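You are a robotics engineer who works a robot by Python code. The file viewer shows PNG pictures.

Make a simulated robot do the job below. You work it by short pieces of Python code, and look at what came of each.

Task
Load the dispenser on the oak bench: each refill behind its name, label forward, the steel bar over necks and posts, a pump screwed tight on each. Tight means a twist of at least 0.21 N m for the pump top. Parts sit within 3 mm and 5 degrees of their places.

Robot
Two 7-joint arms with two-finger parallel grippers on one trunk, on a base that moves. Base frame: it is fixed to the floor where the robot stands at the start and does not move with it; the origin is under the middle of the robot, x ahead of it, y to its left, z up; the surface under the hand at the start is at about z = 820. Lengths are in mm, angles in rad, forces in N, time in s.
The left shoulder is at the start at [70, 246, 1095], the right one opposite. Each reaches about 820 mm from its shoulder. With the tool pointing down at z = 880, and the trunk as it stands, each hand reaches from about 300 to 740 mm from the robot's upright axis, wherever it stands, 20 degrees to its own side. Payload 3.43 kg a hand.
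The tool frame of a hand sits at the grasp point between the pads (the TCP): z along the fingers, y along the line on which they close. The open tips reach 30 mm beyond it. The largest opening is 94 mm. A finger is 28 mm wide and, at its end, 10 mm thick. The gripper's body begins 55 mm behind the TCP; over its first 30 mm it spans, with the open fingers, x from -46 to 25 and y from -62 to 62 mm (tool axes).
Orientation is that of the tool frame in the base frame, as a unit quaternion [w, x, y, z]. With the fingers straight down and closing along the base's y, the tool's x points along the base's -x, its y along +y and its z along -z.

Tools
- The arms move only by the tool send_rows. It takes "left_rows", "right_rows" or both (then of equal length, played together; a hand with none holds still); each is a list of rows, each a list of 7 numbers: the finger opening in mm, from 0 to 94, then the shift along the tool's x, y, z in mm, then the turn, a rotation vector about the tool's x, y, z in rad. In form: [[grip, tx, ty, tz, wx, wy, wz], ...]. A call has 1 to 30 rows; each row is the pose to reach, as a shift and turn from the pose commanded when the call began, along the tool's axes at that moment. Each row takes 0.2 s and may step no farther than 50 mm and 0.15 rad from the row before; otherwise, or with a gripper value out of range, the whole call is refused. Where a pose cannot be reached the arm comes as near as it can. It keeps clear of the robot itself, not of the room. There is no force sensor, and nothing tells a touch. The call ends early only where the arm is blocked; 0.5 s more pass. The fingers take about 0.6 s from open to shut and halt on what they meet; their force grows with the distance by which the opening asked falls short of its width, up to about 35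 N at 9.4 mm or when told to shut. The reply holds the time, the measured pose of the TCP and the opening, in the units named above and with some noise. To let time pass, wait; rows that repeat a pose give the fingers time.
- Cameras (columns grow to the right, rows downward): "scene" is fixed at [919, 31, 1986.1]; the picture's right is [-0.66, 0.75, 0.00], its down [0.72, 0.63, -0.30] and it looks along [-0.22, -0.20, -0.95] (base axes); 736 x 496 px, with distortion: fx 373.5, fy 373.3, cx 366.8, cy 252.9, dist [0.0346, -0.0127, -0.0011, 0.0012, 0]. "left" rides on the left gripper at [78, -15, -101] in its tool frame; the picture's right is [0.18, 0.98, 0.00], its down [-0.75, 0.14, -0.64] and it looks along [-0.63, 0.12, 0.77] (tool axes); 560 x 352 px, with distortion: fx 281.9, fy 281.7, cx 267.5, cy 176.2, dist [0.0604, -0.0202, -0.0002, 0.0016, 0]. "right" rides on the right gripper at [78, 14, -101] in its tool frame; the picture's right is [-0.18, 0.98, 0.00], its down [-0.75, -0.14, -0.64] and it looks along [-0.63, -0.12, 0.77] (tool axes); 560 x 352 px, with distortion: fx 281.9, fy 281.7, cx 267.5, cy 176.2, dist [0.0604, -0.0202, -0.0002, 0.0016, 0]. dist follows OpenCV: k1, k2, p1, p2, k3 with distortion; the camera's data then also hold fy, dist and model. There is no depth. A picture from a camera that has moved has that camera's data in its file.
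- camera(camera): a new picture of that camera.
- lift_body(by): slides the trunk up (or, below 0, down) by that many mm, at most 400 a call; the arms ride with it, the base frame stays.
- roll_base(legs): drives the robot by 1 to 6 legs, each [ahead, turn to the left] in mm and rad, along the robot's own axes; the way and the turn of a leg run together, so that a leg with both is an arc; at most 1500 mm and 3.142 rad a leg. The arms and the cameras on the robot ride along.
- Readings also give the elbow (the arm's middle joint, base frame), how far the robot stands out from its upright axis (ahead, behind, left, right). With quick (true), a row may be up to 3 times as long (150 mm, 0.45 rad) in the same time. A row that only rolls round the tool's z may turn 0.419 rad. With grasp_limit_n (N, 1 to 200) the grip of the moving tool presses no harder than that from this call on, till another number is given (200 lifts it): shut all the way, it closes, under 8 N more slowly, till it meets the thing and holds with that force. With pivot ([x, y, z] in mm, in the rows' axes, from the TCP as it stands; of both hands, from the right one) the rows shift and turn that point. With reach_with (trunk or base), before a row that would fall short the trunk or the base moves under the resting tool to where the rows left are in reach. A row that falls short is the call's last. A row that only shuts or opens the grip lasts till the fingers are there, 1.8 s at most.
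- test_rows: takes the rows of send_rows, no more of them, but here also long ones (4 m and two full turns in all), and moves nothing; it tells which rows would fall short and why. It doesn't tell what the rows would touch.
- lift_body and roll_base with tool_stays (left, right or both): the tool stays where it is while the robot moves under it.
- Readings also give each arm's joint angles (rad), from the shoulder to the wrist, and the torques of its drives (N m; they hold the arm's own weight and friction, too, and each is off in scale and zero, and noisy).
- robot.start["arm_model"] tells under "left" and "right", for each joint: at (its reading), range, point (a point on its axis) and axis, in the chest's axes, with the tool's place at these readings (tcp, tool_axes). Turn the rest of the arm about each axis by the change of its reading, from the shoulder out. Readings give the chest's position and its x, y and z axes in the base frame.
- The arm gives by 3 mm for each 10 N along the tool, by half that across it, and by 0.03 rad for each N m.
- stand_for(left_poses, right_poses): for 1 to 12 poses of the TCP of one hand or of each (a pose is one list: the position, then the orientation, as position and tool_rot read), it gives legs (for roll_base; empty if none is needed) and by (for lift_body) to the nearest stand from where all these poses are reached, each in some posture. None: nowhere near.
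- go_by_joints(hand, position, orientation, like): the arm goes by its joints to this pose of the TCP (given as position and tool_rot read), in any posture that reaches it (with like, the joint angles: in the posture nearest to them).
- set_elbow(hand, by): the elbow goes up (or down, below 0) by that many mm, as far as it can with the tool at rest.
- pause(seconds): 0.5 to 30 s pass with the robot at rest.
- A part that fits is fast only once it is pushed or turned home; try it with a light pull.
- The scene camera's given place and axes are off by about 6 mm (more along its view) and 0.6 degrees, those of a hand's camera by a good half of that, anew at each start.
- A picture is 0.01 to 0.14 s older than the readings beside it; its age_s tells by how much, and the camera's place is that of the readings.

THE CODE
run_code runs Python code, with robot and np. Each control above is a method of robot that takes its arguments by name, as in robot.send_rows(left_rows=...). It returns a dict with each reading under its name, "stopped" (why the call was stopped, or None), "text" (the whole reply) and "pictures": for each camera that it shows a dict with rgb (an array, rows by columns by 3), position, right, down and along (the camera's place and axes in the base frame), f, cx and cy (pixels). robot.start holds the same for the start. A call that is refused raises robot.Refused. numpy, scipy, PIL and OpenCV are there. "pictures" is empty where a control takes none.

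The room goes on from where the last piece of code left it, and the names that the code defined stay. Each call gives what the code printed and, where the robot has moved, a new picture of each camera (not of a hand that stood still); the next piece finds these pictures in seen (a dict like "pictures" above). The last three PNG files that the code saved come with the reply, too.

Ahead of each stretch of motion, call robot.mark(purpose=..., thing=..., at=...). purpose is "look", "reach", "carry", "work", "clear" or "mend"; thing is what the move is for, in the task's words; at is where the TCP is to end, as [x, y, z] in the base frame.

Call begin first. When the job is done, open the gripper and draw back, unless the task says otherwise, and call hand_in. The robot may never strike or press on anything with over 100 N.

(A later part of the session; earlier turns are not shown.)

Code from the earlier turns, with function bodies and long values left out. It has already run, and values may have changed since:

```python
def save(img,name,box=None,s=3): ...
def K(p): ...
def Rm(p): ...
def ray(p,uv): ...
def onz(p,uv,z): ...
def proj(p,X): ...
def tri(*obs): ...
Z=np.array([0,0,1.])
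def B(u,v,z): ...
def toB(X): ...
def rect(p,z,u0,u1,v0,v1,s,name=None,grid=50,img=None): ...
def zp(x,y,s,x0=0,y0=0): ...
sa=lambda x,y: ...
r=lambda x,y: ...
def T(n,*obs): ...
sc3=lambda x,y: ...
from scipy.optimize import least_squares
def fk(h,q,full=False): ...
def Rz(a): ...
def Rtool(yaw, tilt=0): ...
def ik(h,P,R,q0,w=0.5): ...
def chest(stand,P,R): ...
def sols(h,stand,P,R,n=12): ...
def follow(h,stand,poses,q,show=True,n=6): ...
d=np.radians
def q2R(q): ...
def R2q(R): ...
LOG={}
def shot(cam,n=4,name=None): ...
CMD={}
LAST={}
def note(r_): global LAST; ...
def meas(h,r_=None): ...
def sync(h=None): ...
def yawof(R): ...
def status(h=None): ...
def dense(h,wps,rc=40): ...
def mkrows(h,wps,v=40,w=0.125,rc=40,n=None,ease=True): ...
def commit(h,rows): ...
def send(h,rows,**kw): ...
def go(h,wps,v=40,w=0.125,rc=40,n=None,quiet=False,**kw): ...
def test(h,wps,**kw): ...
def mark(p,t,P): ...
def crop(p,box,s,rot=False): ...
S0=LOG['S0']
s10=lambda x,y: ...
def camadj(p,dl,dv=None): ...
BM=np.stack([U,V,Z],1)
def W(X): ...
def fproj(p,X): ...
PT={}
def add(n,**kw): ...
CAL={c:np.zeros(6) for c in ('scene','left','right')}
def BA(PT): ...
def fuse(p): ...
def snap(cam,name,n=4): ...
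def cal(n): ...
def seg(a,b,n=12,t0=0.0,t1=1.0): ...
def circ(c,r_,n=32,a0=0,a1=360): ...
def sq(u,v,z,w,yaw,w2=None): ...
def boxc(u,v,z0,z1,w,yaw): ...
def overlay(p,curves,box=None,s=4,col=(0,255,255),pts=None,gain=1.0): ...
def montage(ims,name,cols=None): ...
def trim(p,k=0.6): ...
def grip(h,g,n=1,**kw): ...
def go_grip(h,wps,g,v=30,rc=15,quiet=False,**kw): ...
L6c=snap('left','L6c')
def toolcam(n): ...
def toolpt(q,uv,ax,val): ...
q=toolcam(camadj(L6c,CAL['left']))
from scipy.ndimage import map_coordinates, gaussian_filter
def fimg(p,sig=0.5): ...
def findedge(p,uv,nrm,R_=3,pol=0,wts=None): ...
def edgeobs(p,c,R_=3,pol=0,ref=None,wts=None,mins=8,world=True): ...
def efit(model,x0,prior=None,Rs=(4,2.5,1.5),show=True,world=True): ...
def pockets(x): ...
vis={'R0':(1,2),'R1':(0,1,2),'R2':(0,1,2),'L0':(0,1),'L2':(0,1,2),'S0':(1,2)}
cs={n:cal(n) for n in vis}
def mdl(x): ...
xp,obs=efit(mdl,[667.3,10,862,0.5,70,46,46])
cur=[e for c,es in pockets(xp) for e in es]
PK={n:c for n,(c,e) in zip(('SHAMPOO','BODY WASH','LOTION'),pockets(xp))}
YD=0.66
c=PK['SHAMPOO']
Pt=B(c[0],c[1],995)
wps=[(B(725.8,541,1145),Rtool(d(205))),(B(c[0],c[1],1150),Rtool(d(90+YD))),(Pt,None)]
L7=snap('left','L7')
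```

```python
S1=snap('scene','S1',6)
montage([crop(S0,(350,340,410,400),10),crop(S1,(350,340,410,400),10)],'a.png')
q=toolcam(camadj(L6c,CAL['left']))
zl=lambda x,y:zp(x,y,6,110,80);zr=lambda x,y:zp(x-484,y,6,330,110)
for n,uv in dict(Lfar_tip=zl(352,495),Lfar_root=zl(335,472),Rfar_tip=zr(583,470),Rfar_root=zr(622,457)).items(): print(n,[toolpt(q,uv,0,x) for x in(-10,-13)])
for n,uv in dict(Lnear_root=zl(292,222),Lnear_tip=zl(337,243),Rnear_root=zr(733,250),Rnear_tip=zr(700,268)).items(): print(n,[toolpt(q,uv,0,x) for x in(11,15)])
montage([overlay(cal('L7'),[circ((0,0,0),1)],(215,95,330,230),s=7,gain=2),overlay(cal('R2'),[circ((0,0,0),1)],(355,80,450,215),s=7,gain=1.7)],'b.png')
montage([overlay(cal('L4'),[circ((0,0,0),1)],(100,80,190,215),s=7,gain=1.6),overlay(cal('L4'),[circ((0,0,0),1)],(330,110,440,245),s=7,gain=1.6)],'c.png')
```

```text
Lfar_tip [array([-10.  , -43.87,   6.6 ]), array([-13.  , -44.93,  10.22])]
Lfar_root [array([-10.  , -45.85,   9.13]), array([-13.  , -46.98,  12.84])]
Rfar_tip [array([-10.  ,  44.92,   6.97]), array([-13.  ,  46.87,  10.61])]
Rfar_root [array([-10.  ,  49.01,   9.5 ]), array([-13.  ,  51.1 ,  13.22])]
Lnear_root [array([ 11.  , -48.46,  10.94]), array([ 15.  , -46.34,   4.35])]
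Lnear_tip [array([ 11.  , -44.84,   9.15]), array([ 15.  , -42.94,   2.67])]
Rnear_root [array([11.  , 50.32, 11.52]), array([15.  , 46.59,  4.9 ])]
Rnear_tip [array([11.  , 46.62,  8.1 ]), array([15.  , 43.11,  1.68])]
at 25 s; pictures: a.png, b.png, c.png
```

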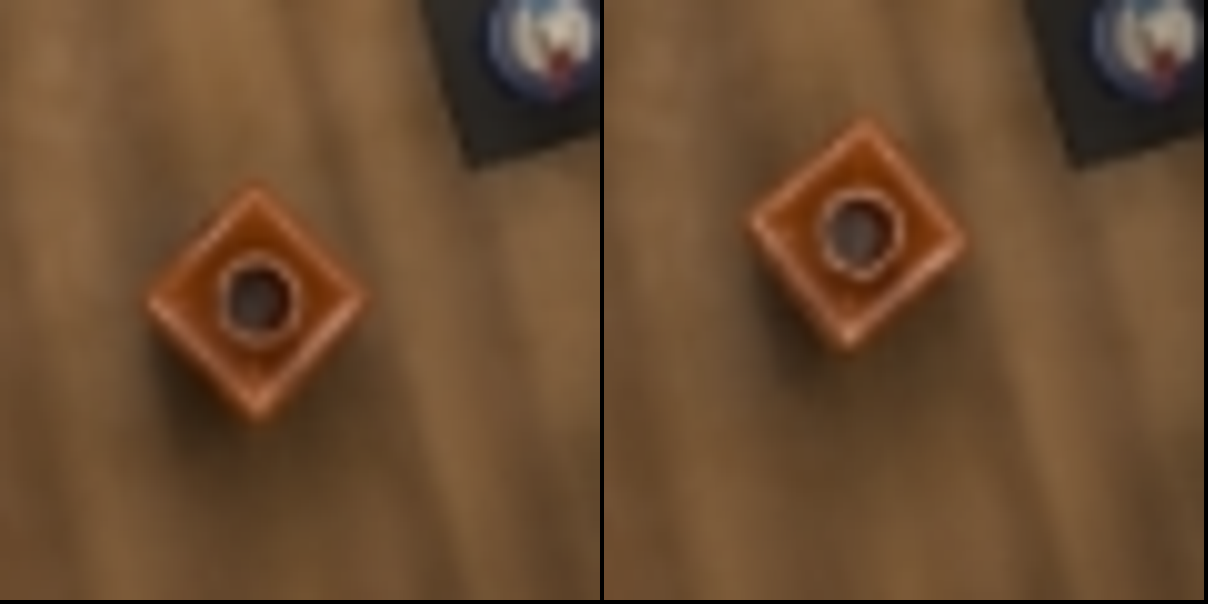

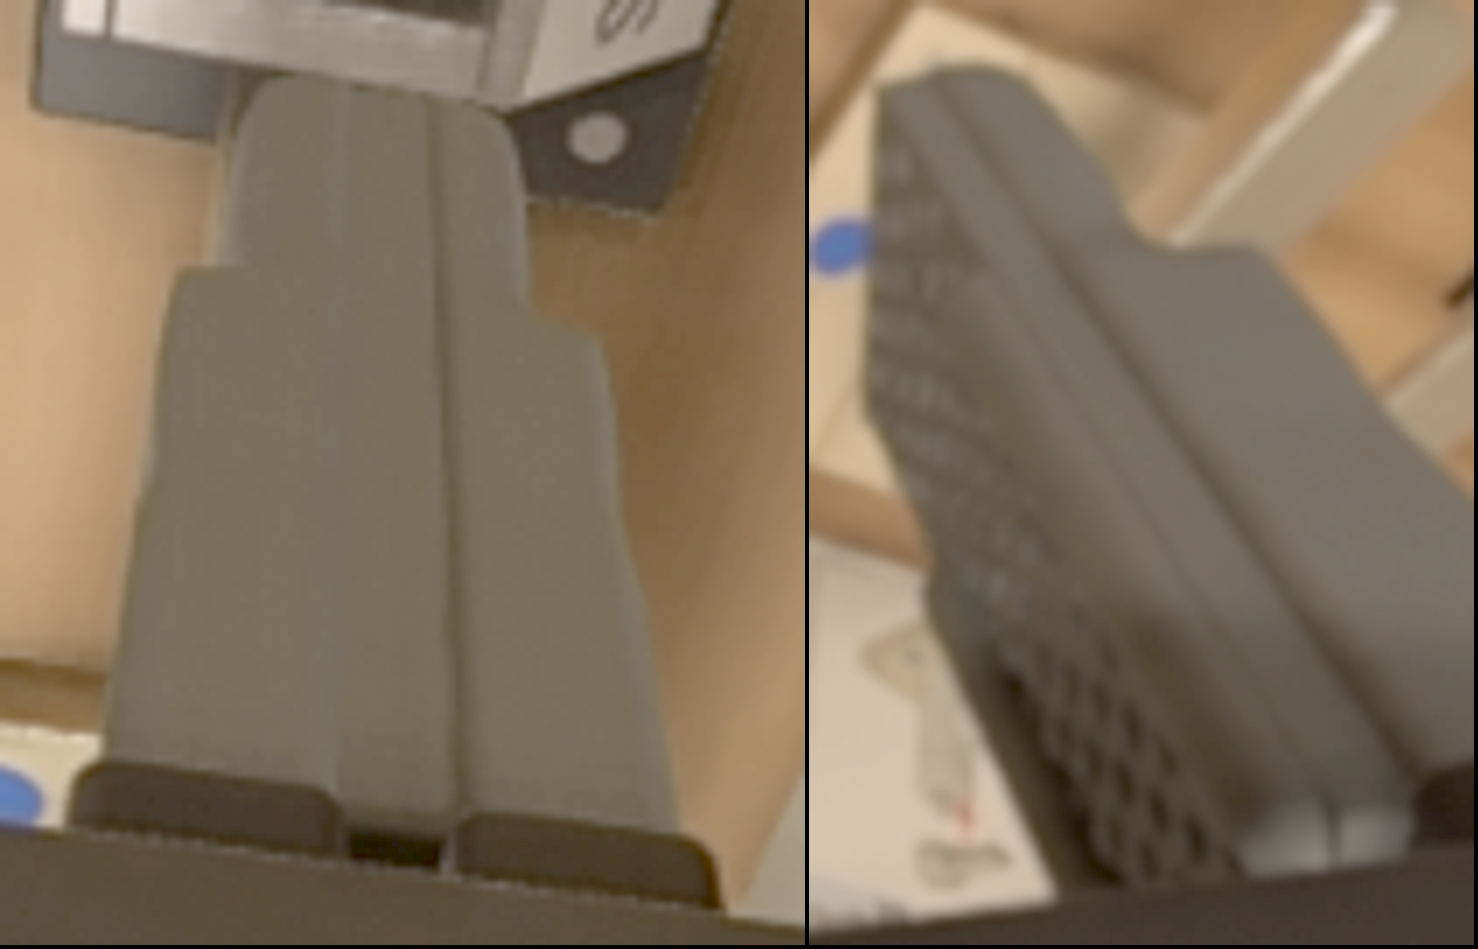

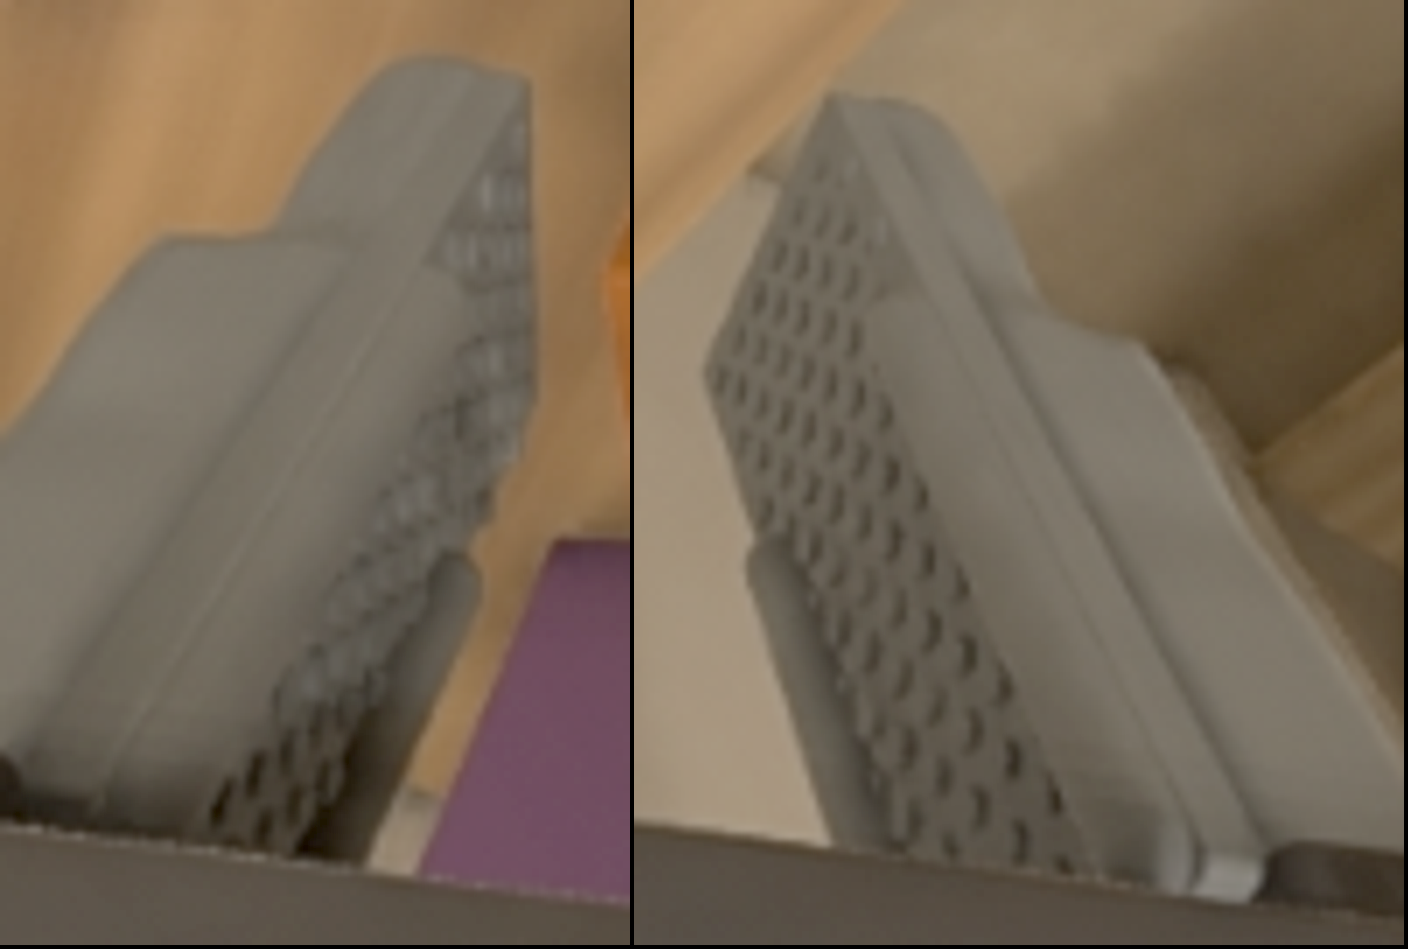

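```python
add('screwL',L7=r(751,287));add('tapFR',L7=None);PT['tapFR'].pop('L7');add('tapBR',L7=r(434,501));add('tapblue',L7=r(535,522))
add('cardBL',L6c=r(1000,225));add('tapBL',L6c=r(1020,447));add('tapBR',L6c=r(1157,570))
C,DV,XB=BA(PT);CAL.update(C);DV['S1']=DV['S0']
def neckfit(views,x0,ri=9.0,fixz=False,**kw):
    cs=[cal(n) if isinstance(n,str) else n for n in views]
    return efit(lambda x:[(p,circ(x[:3],x[3],28,0,347),dict(pol=1,ref=x[:3],mins=5)) for p in cs],list(x0)+[ri],prior=[10,10,0.01 if fixz else 5,0.5],**kw)[0]
def sqfit(p,x0,z=938.5):
    def m(x):
        a=sq(x[0],x[1],z,x[3],x[2]);return [(p,seg(a[i],a[(i+1)%4],8,.15,.85),dict(ref=(x[0],x[1],z),wts=(1,-1,-.5),pol=-1,mins=3)) for i in range(4)]
    return efit(m,x0,Rs=(2,1.5))[0]
o0=neckfit(['S0'],XB['oneck'],fixz=True,Rs=(1.5,1.5));sqfit(cal('S0'),[726,541,31,44])
g=toB(onz(cal('S1'),zp(861-604,232,10,350,340),962));print(g)
o1=neckfit(['S1'],g,fixz=True,Rs=(1.5,1.5));sqfit(cal('S1'),[g[0],g[1],26,44])
vis={'R0':(1,2),'R1':(0,1,2),'R2':(0,1,2),'L0':(0,1),'L2':(0,1,2),'L7':(0,)}
cs={n:cal(n) for n in vis}
xp,obs=efit(mdl,xp)
cur=[e for c,es in pockets(xp) for e in es]
overlay(cs['L7'],cur[:4],s=8,gain=1.4).save('a.png')
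```

```text
scene [ 2.52  3.18 -0.64 -2.33  1.16 -8.87] sd [3.42 3.34 2.49 2.82 2.93 1.94]
left [ 2.7  -0.61 -1.21 -0.84 -0.12 -4.7 ] sd [0.72 1.45 1.62 1.63 1.58 1.32]
right [-1.9  -1.21 -1.4  -2.91 -1.77  3.17] sd [1.04 1.53 1.64 2.09 1.81 1.51]
rms 0.23477669089980516 []
postRtip [ 668.48 -107.01  981.36] [0.8  0.9  2.19]
postLtip [665.84 126.81 981.49] [0.79 0.66 2.16]
screwR [ 620.87 -112.29  828.31] [1.08 0.95 3.08]
screwL [617.76 131.02 829.08] [0.57 0.56 2.21]
barh4 [ 822.42 -209.58  833.72] [1.01 1.15 2.54]
barh3 [ 775.01 -211.37  832.17] [0.99 2.11 3.91]
barh0 [ 588.15 -211.19  833.95] [1.   1.17 3.64]
cardTR [ 945.9    38.78 1080.63] [1.2  0.77 2.23]
cardBR [796.3   35.6  820.75] [0.93 0.79 2.38]
cardBL [786.89 453.8  821.33] [0.56 0.66 2.36]
tapBL [745.51 381.63 834.93] [1.04 1.08 2.62]
tapFL [641.62 380.83 835.57] [0.76 0.52 2.47]
tapBR [746.44 278.48 835.71] [0.52 0.53 2.12]
tapFR [643.7  277.11 835.2 ] [0.94 0.71 2.35]
tapblue [694.5  283.18 836.03] [0.72 0.62 2.27]
cartscrewL [597.46 515.79 821.73] [0.63 0.57 2.22]
cartscrewR [599.88 470.28 823.02] [0.59 0.63 2.25]
cartBR [653.05 463.67 821.03] [0.59 0.57 2.37]
cartBL [650.17 523.62 820.91] [0.73 1.44 3.8 ]
oneck [725.77 541.29 961.51] [0.56 0.54 2.14]
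gneck [604.96 615.57 962.53] [0.86 0.76 2.18]
carttop [623.4  492.87 891.19] [0.67 0.57 2.3 ]
L0 [ 0.14  0.07  0.19 -0.05 -0.37  0.01]
L2 [-0.11 -0.26  0.13 -0.77  0.04 -0.32]
L3 [ 0.08  0.19 -0.14  0.29  0.1   0.43]
L4 [-0.31  0.13 -0.05  0.33  0.65 -0.1 ]
L5 [ 0.13 -0.12 -0.15 -0.22 -0.29  0.55]
L6c [-0.    0.09 -0.06  0.09 -0.05 -0.16]
L7 [ 0.24 -0.15  0.1  -0.07 -0.4  -0.2 ]
R0 [-0.2   0.32 -0.12  0.38  0.19  0.07]
R1 [ 0.34  0.16  0.14  0.37 -1.24 -0.22]
R2 [-0.15 -0.32  0.   -0.41  0.52  0.14]
R3 [-0.16 -0.15 -0.03 -0.19  0.35 -0.21]
S0 [ 0.  0. -0.  0.  0.  0.]
fit [725.8  541.36 961.51   7.53] n 32 med px 0.09
fit [726.98 544.61  29.14  47.52] n 32 med px 0.15
[722.08 525.14 962.  ]
fit [721.77 525.01 962.     7.46] n 32 med px 0.07
fit [724.51 529.89  23.82  44.44] n 31 med px 0.10
fit [666.86   9.52 861.82   0.63  69.84  46.8   47.55] n 425 med px 0.15
at 25 s; pictures: a.png
```

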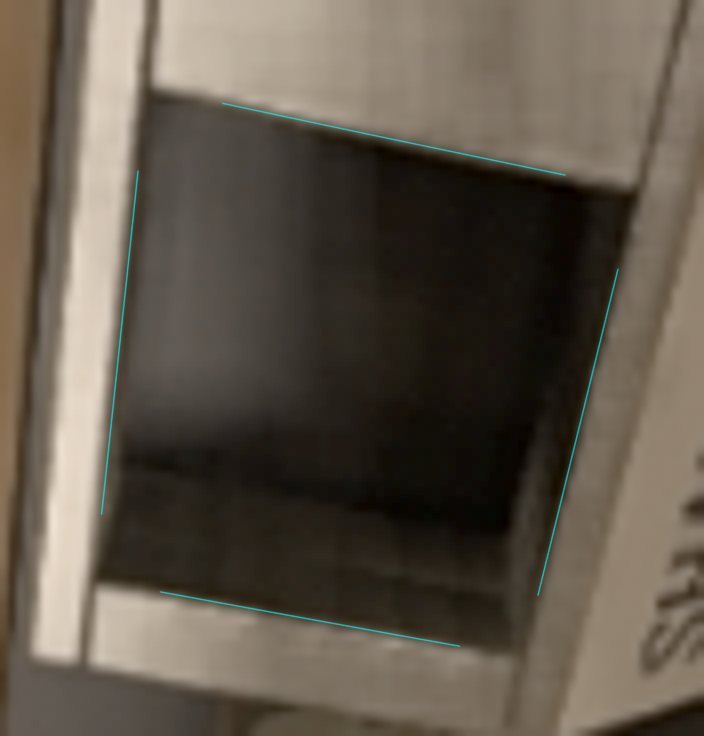

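```python
trim(L7,0.6)
Pt=B(721.8,525,1005)
mark('mend','SHAMPOO refill',Pt)
go('left',[(B(667,80,1070),None,20),(B(721.8,525,1075),Rtool(d(205.5)),68),(Pt,None,68)],rc=[50,60],v=42)
L8=snap('left','L8')
o=neckfit([L8 and cal('L8')],[721.8,525,961.7],fixz=True)
cur=boxc(o[0],o[1],820,939,44,25.5)+[circ(o[:3],9)]
overlay(cal('L8'),cur,s=6,gain=1.3).save('a.png')
```

```text
left t 29.4 uvz [ 720.24  525.54 1006.2 ] yaw -154.5 zax [0.2  0.11] dP [-1.56  0.54  1.2 ] dR(deg) [ 0.11 -0.2  -0.02] grip 67.6
   q [2.114, 1.372, 0.834, 1.805, 1.14, 1.614, 0.353] tau [9.97, -5.66, 7.73, -1.54, 0.05, -0.05, -0.02] elbow [ 404.  618. 1270.]
fit [721.86 523.87 961.7    9.29] n 32 med px 0.05
at 29 s; pictures: scene, left, a.png
```

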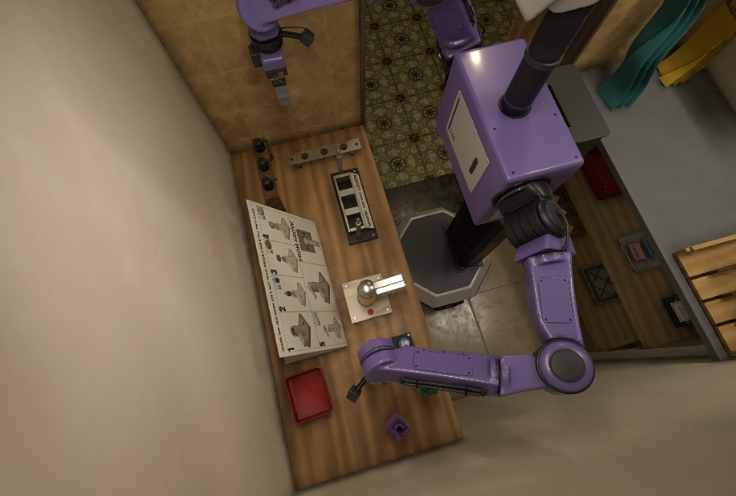

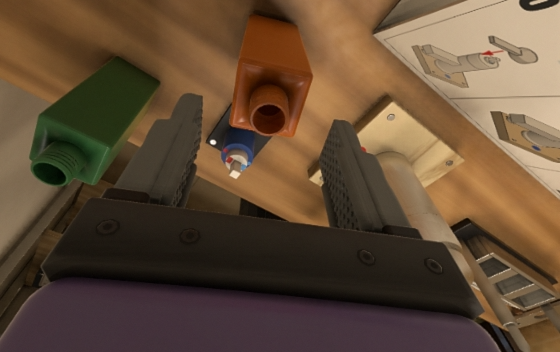

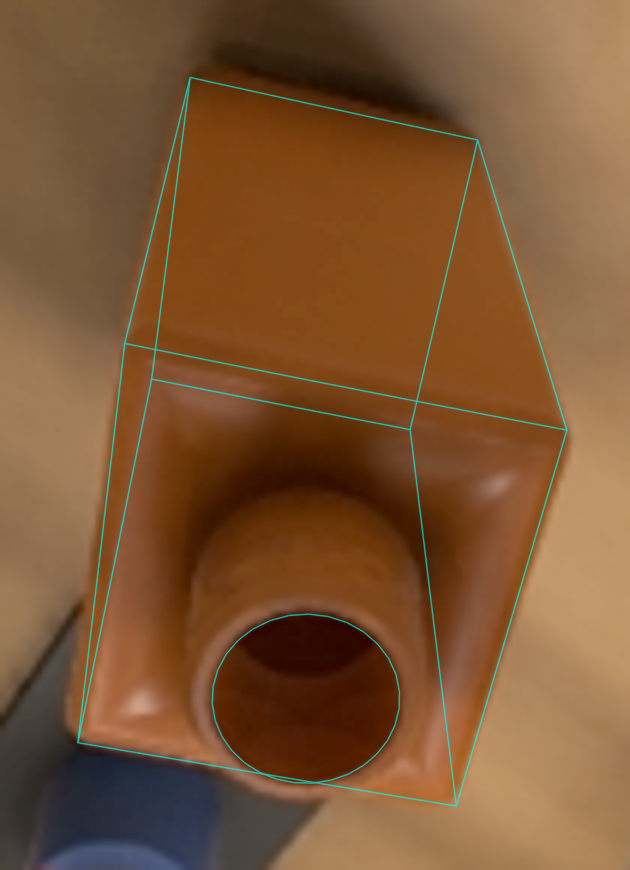

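```python
gn=neckfit(['L5','L8','L2','S0'],XB['gneck'],ri=9.2,Rs=(2,1.5))
def gcur(z1): return boxc(gn[0],gn[1],820,z1,44,1.0)+[circ(gn[:3],9.2)]
montage([overlay(cal('L5'),gcur(938),s=6,gain=1.6),overlay(cal('L6c'),gcur(938),s=4,gain=1.6)],'a.png')
oc=boxc(725.8,541.3,820,938,44,31)+[circ((725.8,541.3,961.7),9.2)]
montage([overlay(cal('R1'),oc,s=9,gain=1.3),overlay(cal('L3'),oc,s=9,gain=1.3)],'b.png')
```

```text
fit [604.42 615.44 962.26   9.25] n 116 med px 0.30
at 29 s; pictures: a.png, b.png
```

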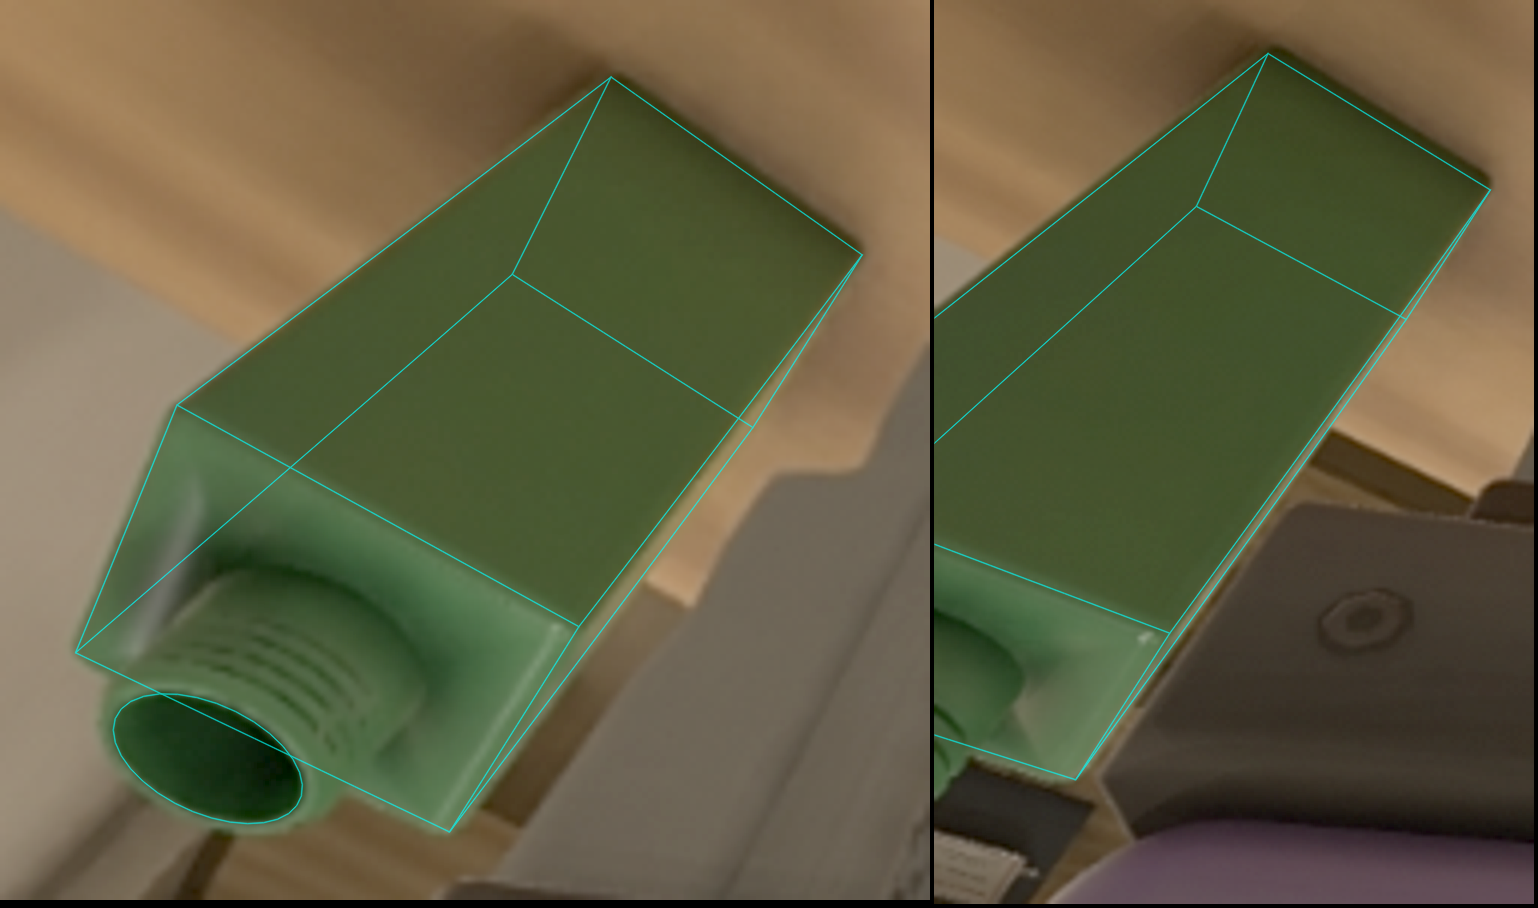

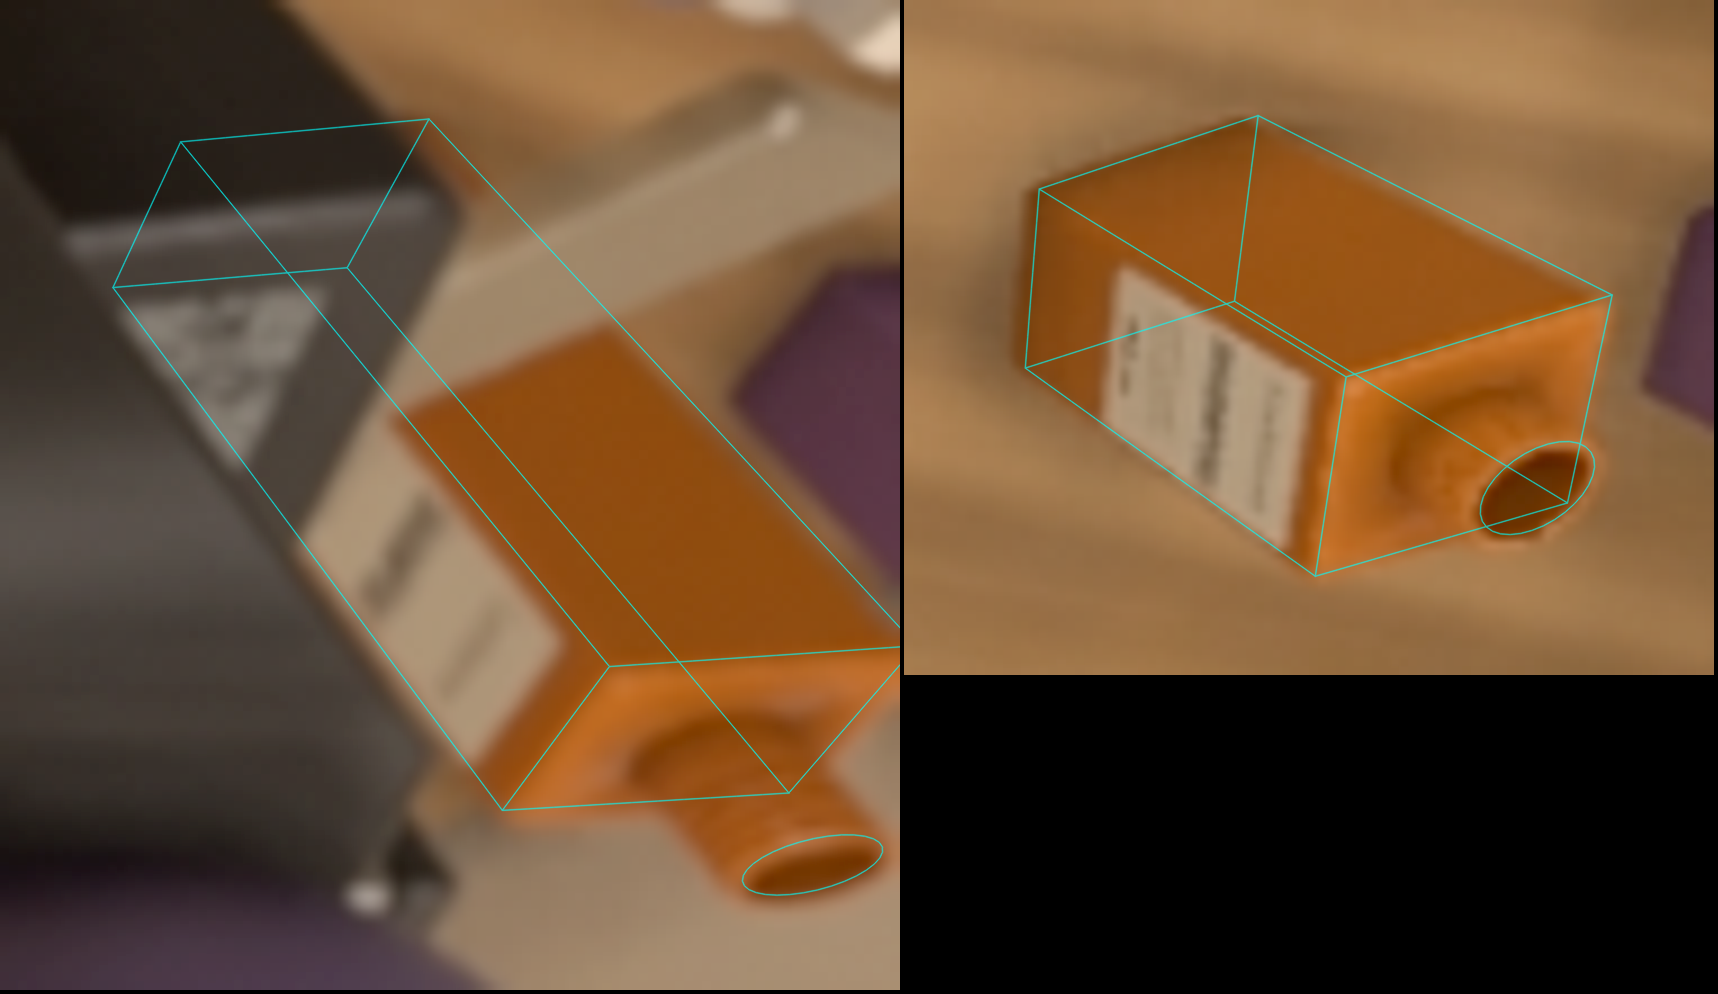

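```python
trim(L8,0.6)
Pg=B(721.8,524.2,948.5)
mark('mend','SHAMPOO refill',Pg)
go_grip('left',[(B(721.8,524.2,985),Rtool(d(205.5)),64),(Pg,None,60)],0)
L9=snap('left','L9')
if 38<LAST['left_grip_width']<46:
    mark('carry','SHAMPOO refill',B(721.8,524.2,975))
    go('left',[(B(721.8,524.2,975),None)],v=15)
    L10=snap('left','L10')
    montage([crop(L9,(170,0,380,240),3.5),crop(L10,(170,0,380,240),3.5)],'a.png')
else: save(L9['rgb'],'a.png',None,2.5)
```

```text
left t 31.4 uvz [721.96 526.19 945.7 ] yaw -154.5 zax [-0.04 -0.16] dP [ 0.16  1.99 -2.8 ] dR(deg) [-0.16  0.04 -0.02] grip 50.3
   q [1.967, 1.306, 0.808, 1.747, 1.215, 1.395, 0.438] tau [10.76, -4.9, 7.62, -1.8, 0.07, -0.02, -0.04] elbow [ 425.  616. 1262.]
at 31 s; pictures: scene, left, a.png
```

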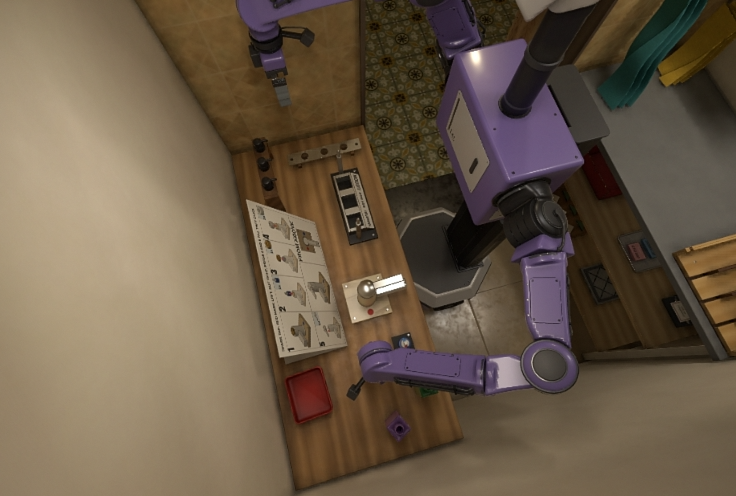

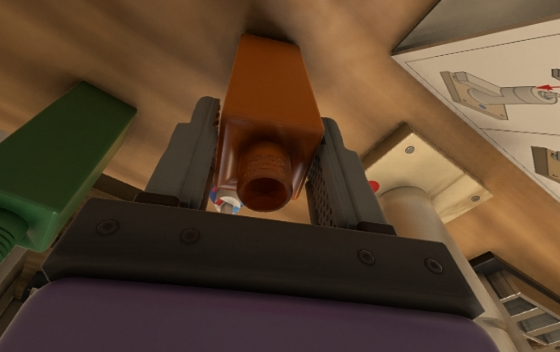

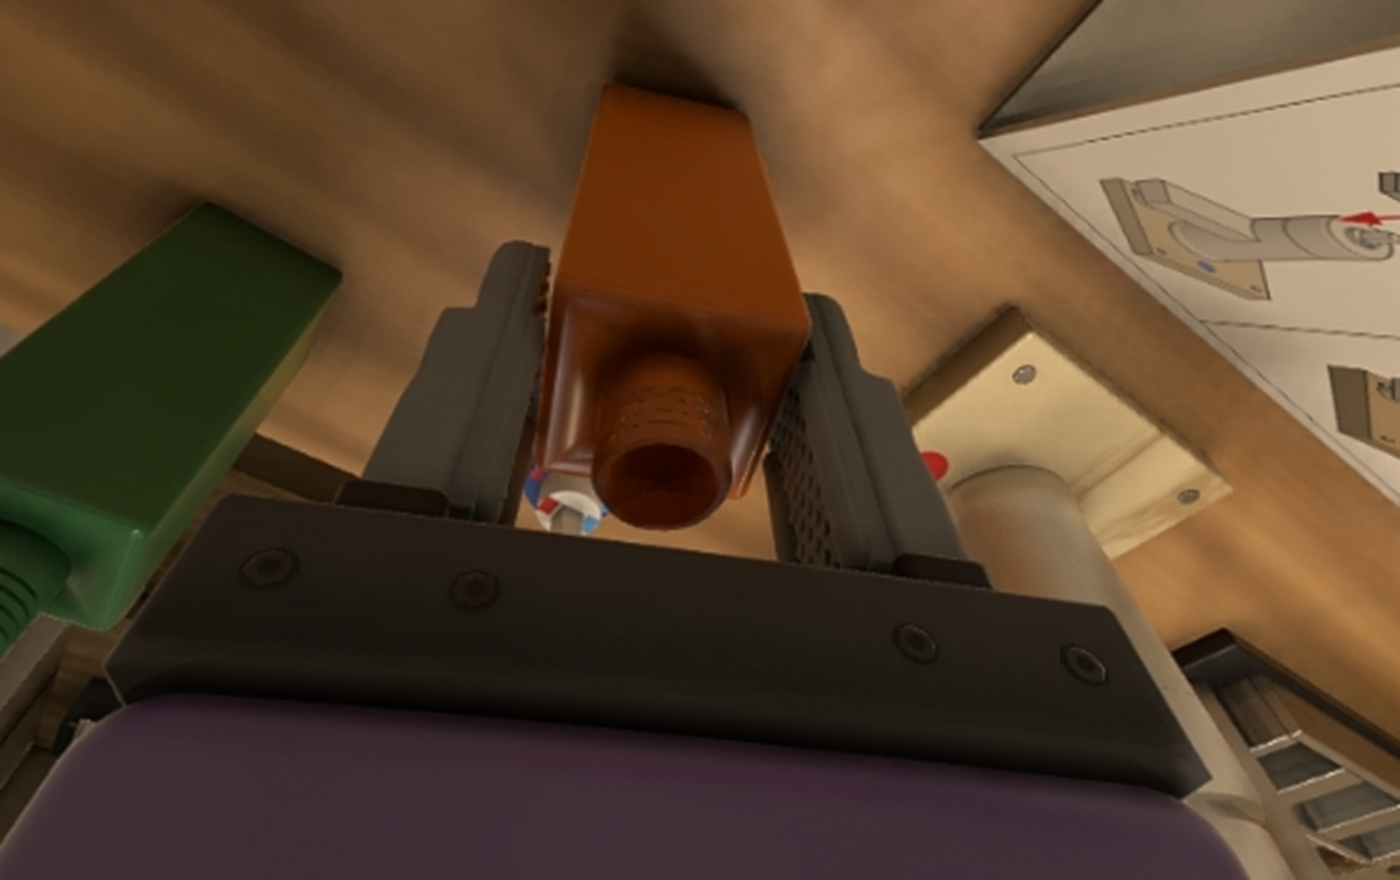

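```python
print(toB(L9['TP']))
mark('mend','SHAMPOO refill',B(721.8,524.2,952))
send('left',[[56,0,0,0,0,0,0],[56,0,0,-5.5,0,0,0],[56,0,0,-5.5,0,0,0],[0,0,0,-5.5,0,0,0]]);status('left')
L10=snap('left','L10');print(toB(L10['TP']))
montage([crop(L9,(170,0,380,240),3.5),crop(L10,(170,0,380,240),3.5)],'a.png')
```

```text
[722.49 525.32 946.76]
left t 33.4 uvz [722.83 523.77 951.5 ] yaw -154.5 zax [ 0.01 -0.26] dP [ 1.03 -0.43 -2.5 ] dR(deg) [-0.26 -0.01 -0.02] grip 45.8
   q [1.983, 1.312, 0.81, 1.752, 1.211, 1.412, 0.431] tau [10.81, -4.57, 7.6, -1.64, 0.13, -0.04, -0.04] elbow [ 423.  615. 1264.]
[722.9  523.68 952.68]
at 33 s; pictures: scene, left, a.png
```

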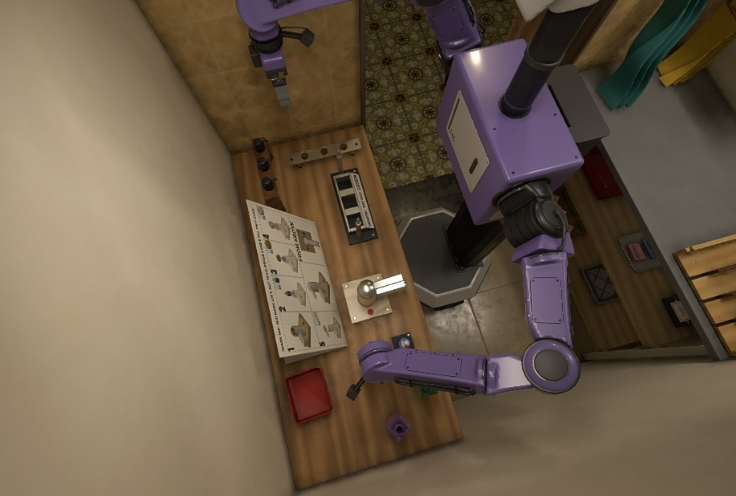

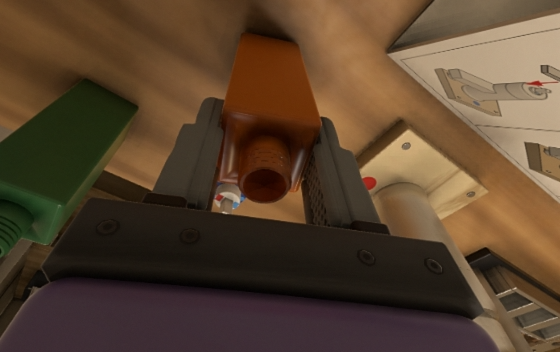

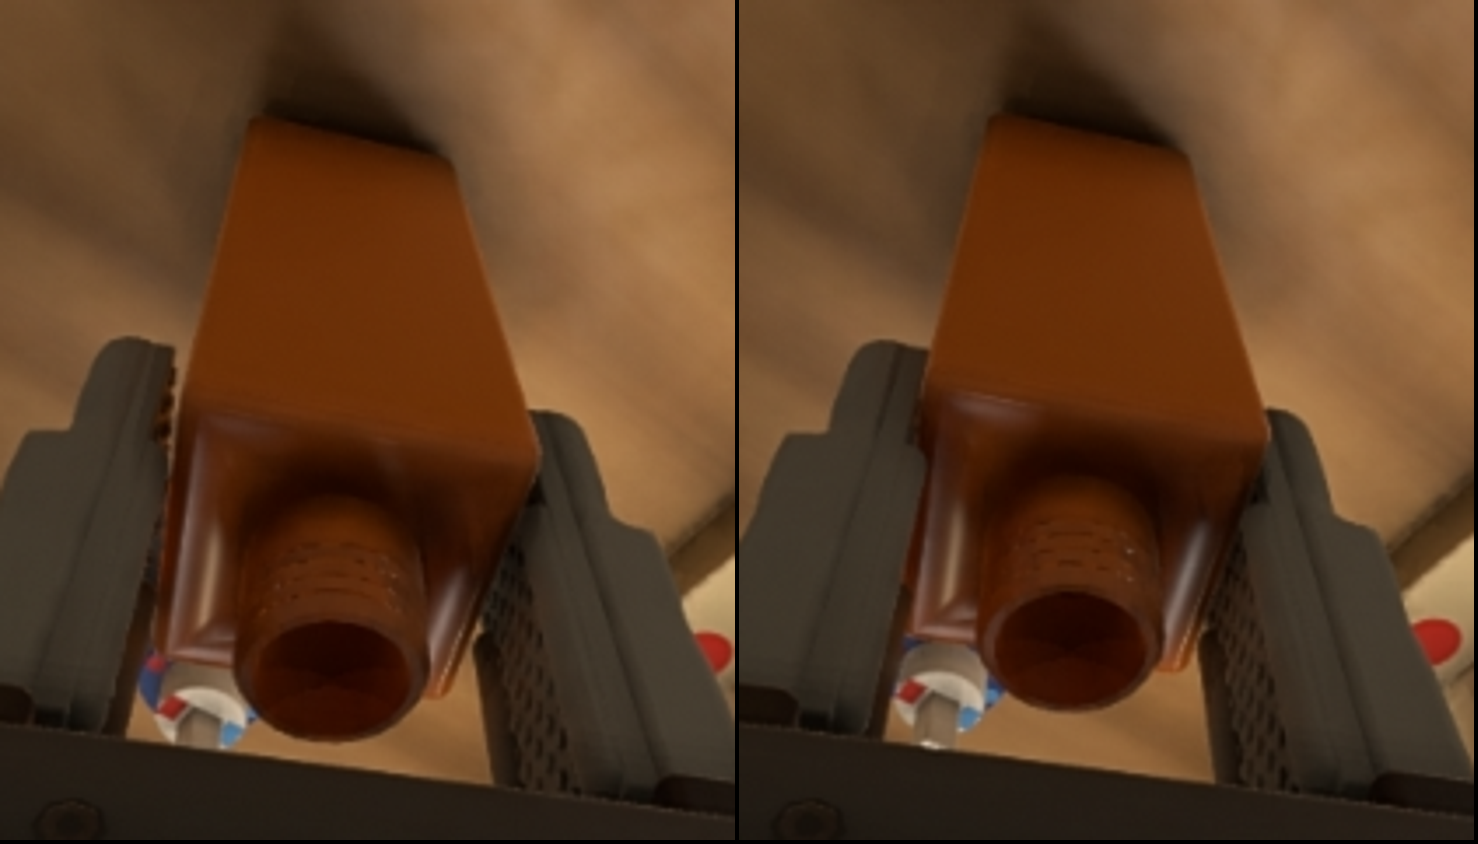

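```python
mark('carry','SHAMPOO refill',B(721.8,524.2,979))
go('left',[(CMD['left'][0]+25*Z,None)],v=12)
L11=snap('left','L11');print(toB(L11['TP']))
montage([crop(L10,(170,0,380,240),3.5),crop(L11,(170,0,380,240),3.5)],'a.png')
QL=toolcam(camadj(L11,CAL['left']))
def held(n):
    q=dict(QL);q['rgb']=LOG[n]['rgb'];q.pop('_f0.5',None);return q
for n in ('L9','L10','L11'):
    print(n,efit(lambda x:[(held(n),circ(x[:3],9.25,28,0,347),dict(pol=1,ref=x[:3],mins=4))],[0,0,-15 if n=='L9' else -9],Rs=(6,3,1.5),world=False,show=False)[0])
```

```text
left t 34.6 uvz [723.14 524.21 977.1 ] yaw -154.6 zax [ 0.11 -0.2 ] dP [ 1.34  0.01 -1.9 ] dR(deg) [-0.2  -0.11 -0.14] grip 45.8
   q [2.051, 1.337, 0.815, 1.777, 1.185, 1.504, 0.394] tau [11.32, -6.12, 8.87, -2.02, 0.22, -0.05, -0.04] elbow [ 413.  617. 1268.]
[723.42 524.29 977.83]
L9 [  4.17  -0.23 -21.87]
L10 [  3.18   0.1  -15.81]
L11 [  3.14  -0.07 -15.8 ]
at 35 s; pictures: scene, left, a.png
```

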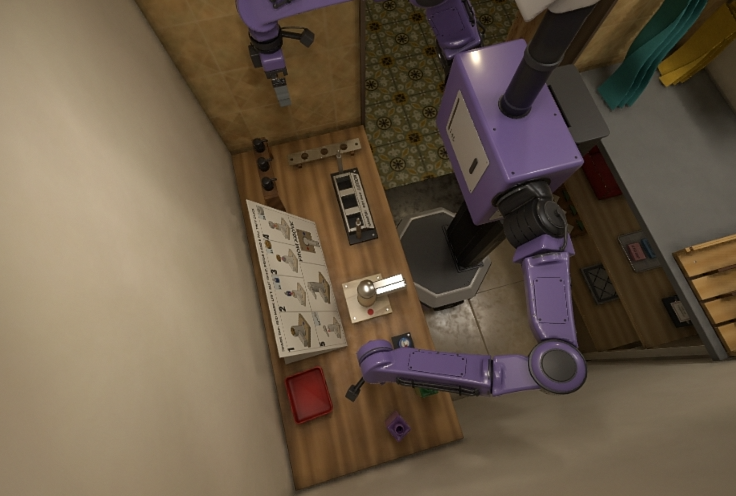

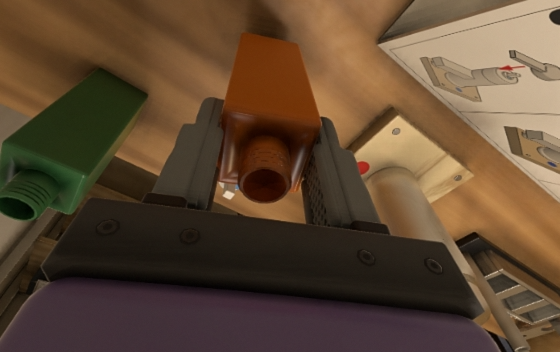

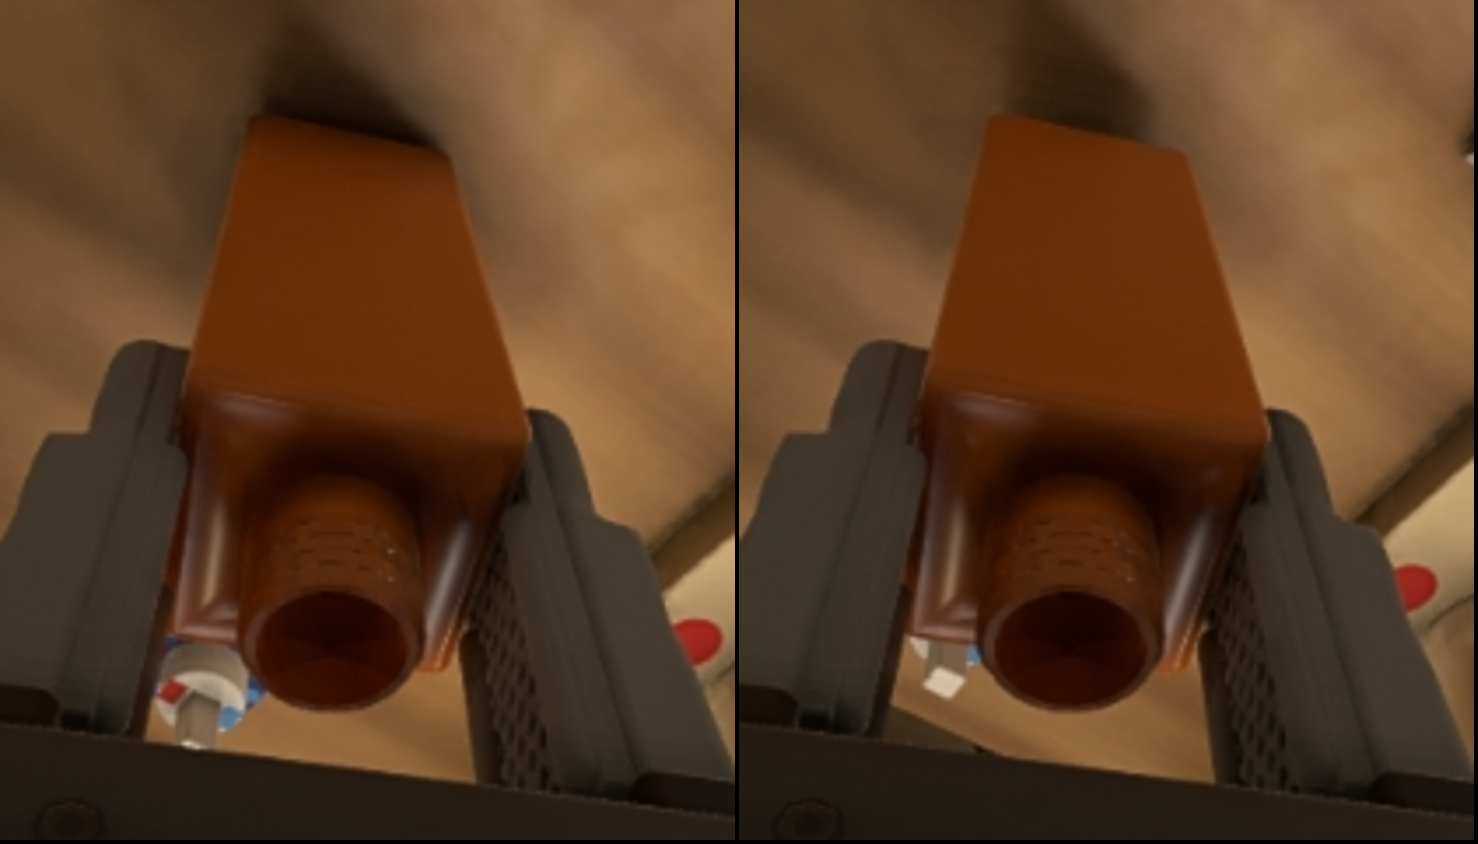

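```python
I3=np.eye(3)
def tov(q,curves,box,s=4,gain=1.3,pts=None):
    return overlay(q,[np.array(c)@BM for c in curves],box,s,gain=gain,pts=pts)
def bottle_t(x,zt,zb):
    # tool frame: x0,y0 at the shoulder, dx,dy at the foot, width
    x0,y0,dx,dy,w=x[:5];h=w/2
    top=np.array([[x0+h,y0-h,zt],[x0+h,y0+h,zt],[x0-h,y0+h,zt],[x0-h,y0-h,zt]]);bot=top+np.array([dx,dy,zb-zt])
    return top,bot
def fitheld(n,zt,zb,wts,show=True):
    q=held(n)
    def m(x):
        top,bot=bottle_t(x,zt,zb);c=(top[0]+top[1]+bot[0]+bot[1])/4
        return [(q,seg(top[0],bot[0],14,.22,.95),dict(ref=c,wts=wts,pol=-1,mins=2)),(q,seg(top[1],bot[1],14,.15,.95),dict(ref=c,wts=wts,pol=-1,mins=2)),(q,seg(bot[0],bot[1],10,.15,.85),dict(ref=c,wts=wts,pol=-1,mins=2))]
    x,obs=efit(m,[0,0,0,0,44],prior=[5,5,0.3,3,1.5],Rs=(4,2.5,1.5),world=False,show=show)
    return x,obs
zt=952.3-940;zb=952.3-818.5
x,obs=fitheld('L11',zt,zb,(1,-1,-.5))
top,bot=bottle_t(x,zt,zb)
cur=[seg(top[i],top[(i+1)%4]) for i in range(4)]+[seg(top[0],bot[0]),seg(top[1],bot[1]),seg(bot[0],bot[1]),circ((x[0],x[1],952.3-962),9.25)]
tov(held('L11'),cur,(195,20,345,215),6,1.6,pts=np.concatenate([t[ok] for t,n_,ok in obs])).save('a.png')
print(bot)
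```

```text
fit [-0.16  0.2  -0.13 -1.02 43.57] n 43 med px 0.06
[[ 21.5  -22.6  133.8 ]
 [ 21.5   20.97 133.8 ]
 [-22.07  20.97 133.8 ]
 [-22.07 -22.6  133.8 ]]
at 35 s; pictures: a.png
```

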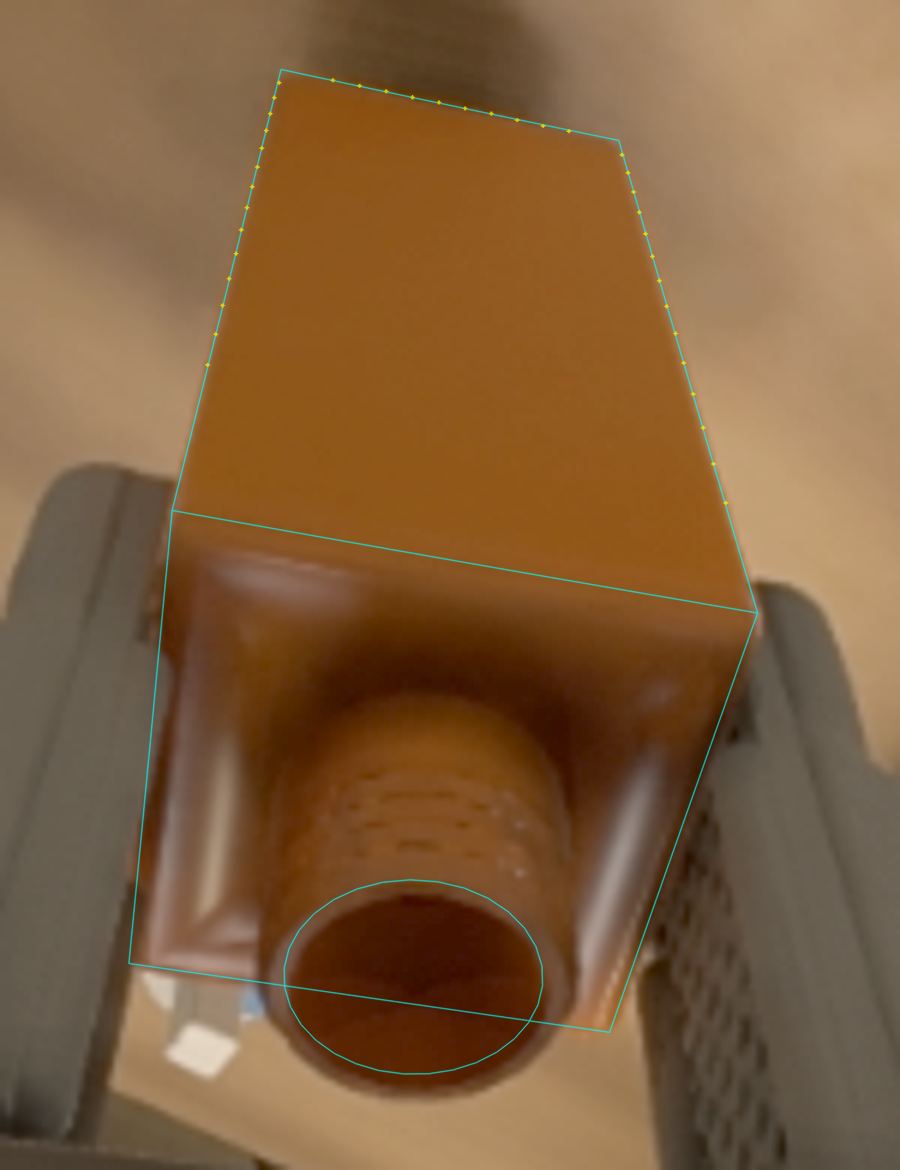

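```python
trim(L11,0.7)
PK={n:c for n,(c,e) in zip(('SHAMPOO','BODY WASH','LOTION'),pockets(xp))};YD=0.63;print(PK)
c=PK['SHAMPOO'];Pt=B(c[0]-0.3,c[1],1008)
wps=[(B(722,524,1168),Rtool(d(200))),(B(c[0]-0.3,c[1],1170),Rtool(d(90+YD))),(Pt,None)]
mark('carry','SHAMPOO refill',Pt)
go('left',wps,rc=[100,70],v=30,w=0.11)
L12=snap('left','L12');print(toB(L12['TP']))
save(L12['rgb'],'a.png',None,2.5)
```

```text
{'SHAMPOO': array([666.09,  79.35, 861.82]), 'BODY WASH': array([666.86,   9.52, 861.82]), 'LOTION': array([667.63, -60.32, 861.82])}
left t 40.8 uvz [ 668.04   79.8  1008.8 ] yaw 90.6 zax [-0.3   0.16] dP [2.25 0.45 0.8 ] dR(deg) [0.16 0.3  0.02] grip 45.8
   q [1.85, 0.253, 1.182, 1.813, 1.365, 1.433, -0.506] tau [14.84, 1.56, 8.23, -3.22, 0.08, -0.03, -0.02] elbow [ 604.  389. 1313.]
[ 667.71   79.06 1009.19]
at 41 s; pictures: scene, left, a.png
```

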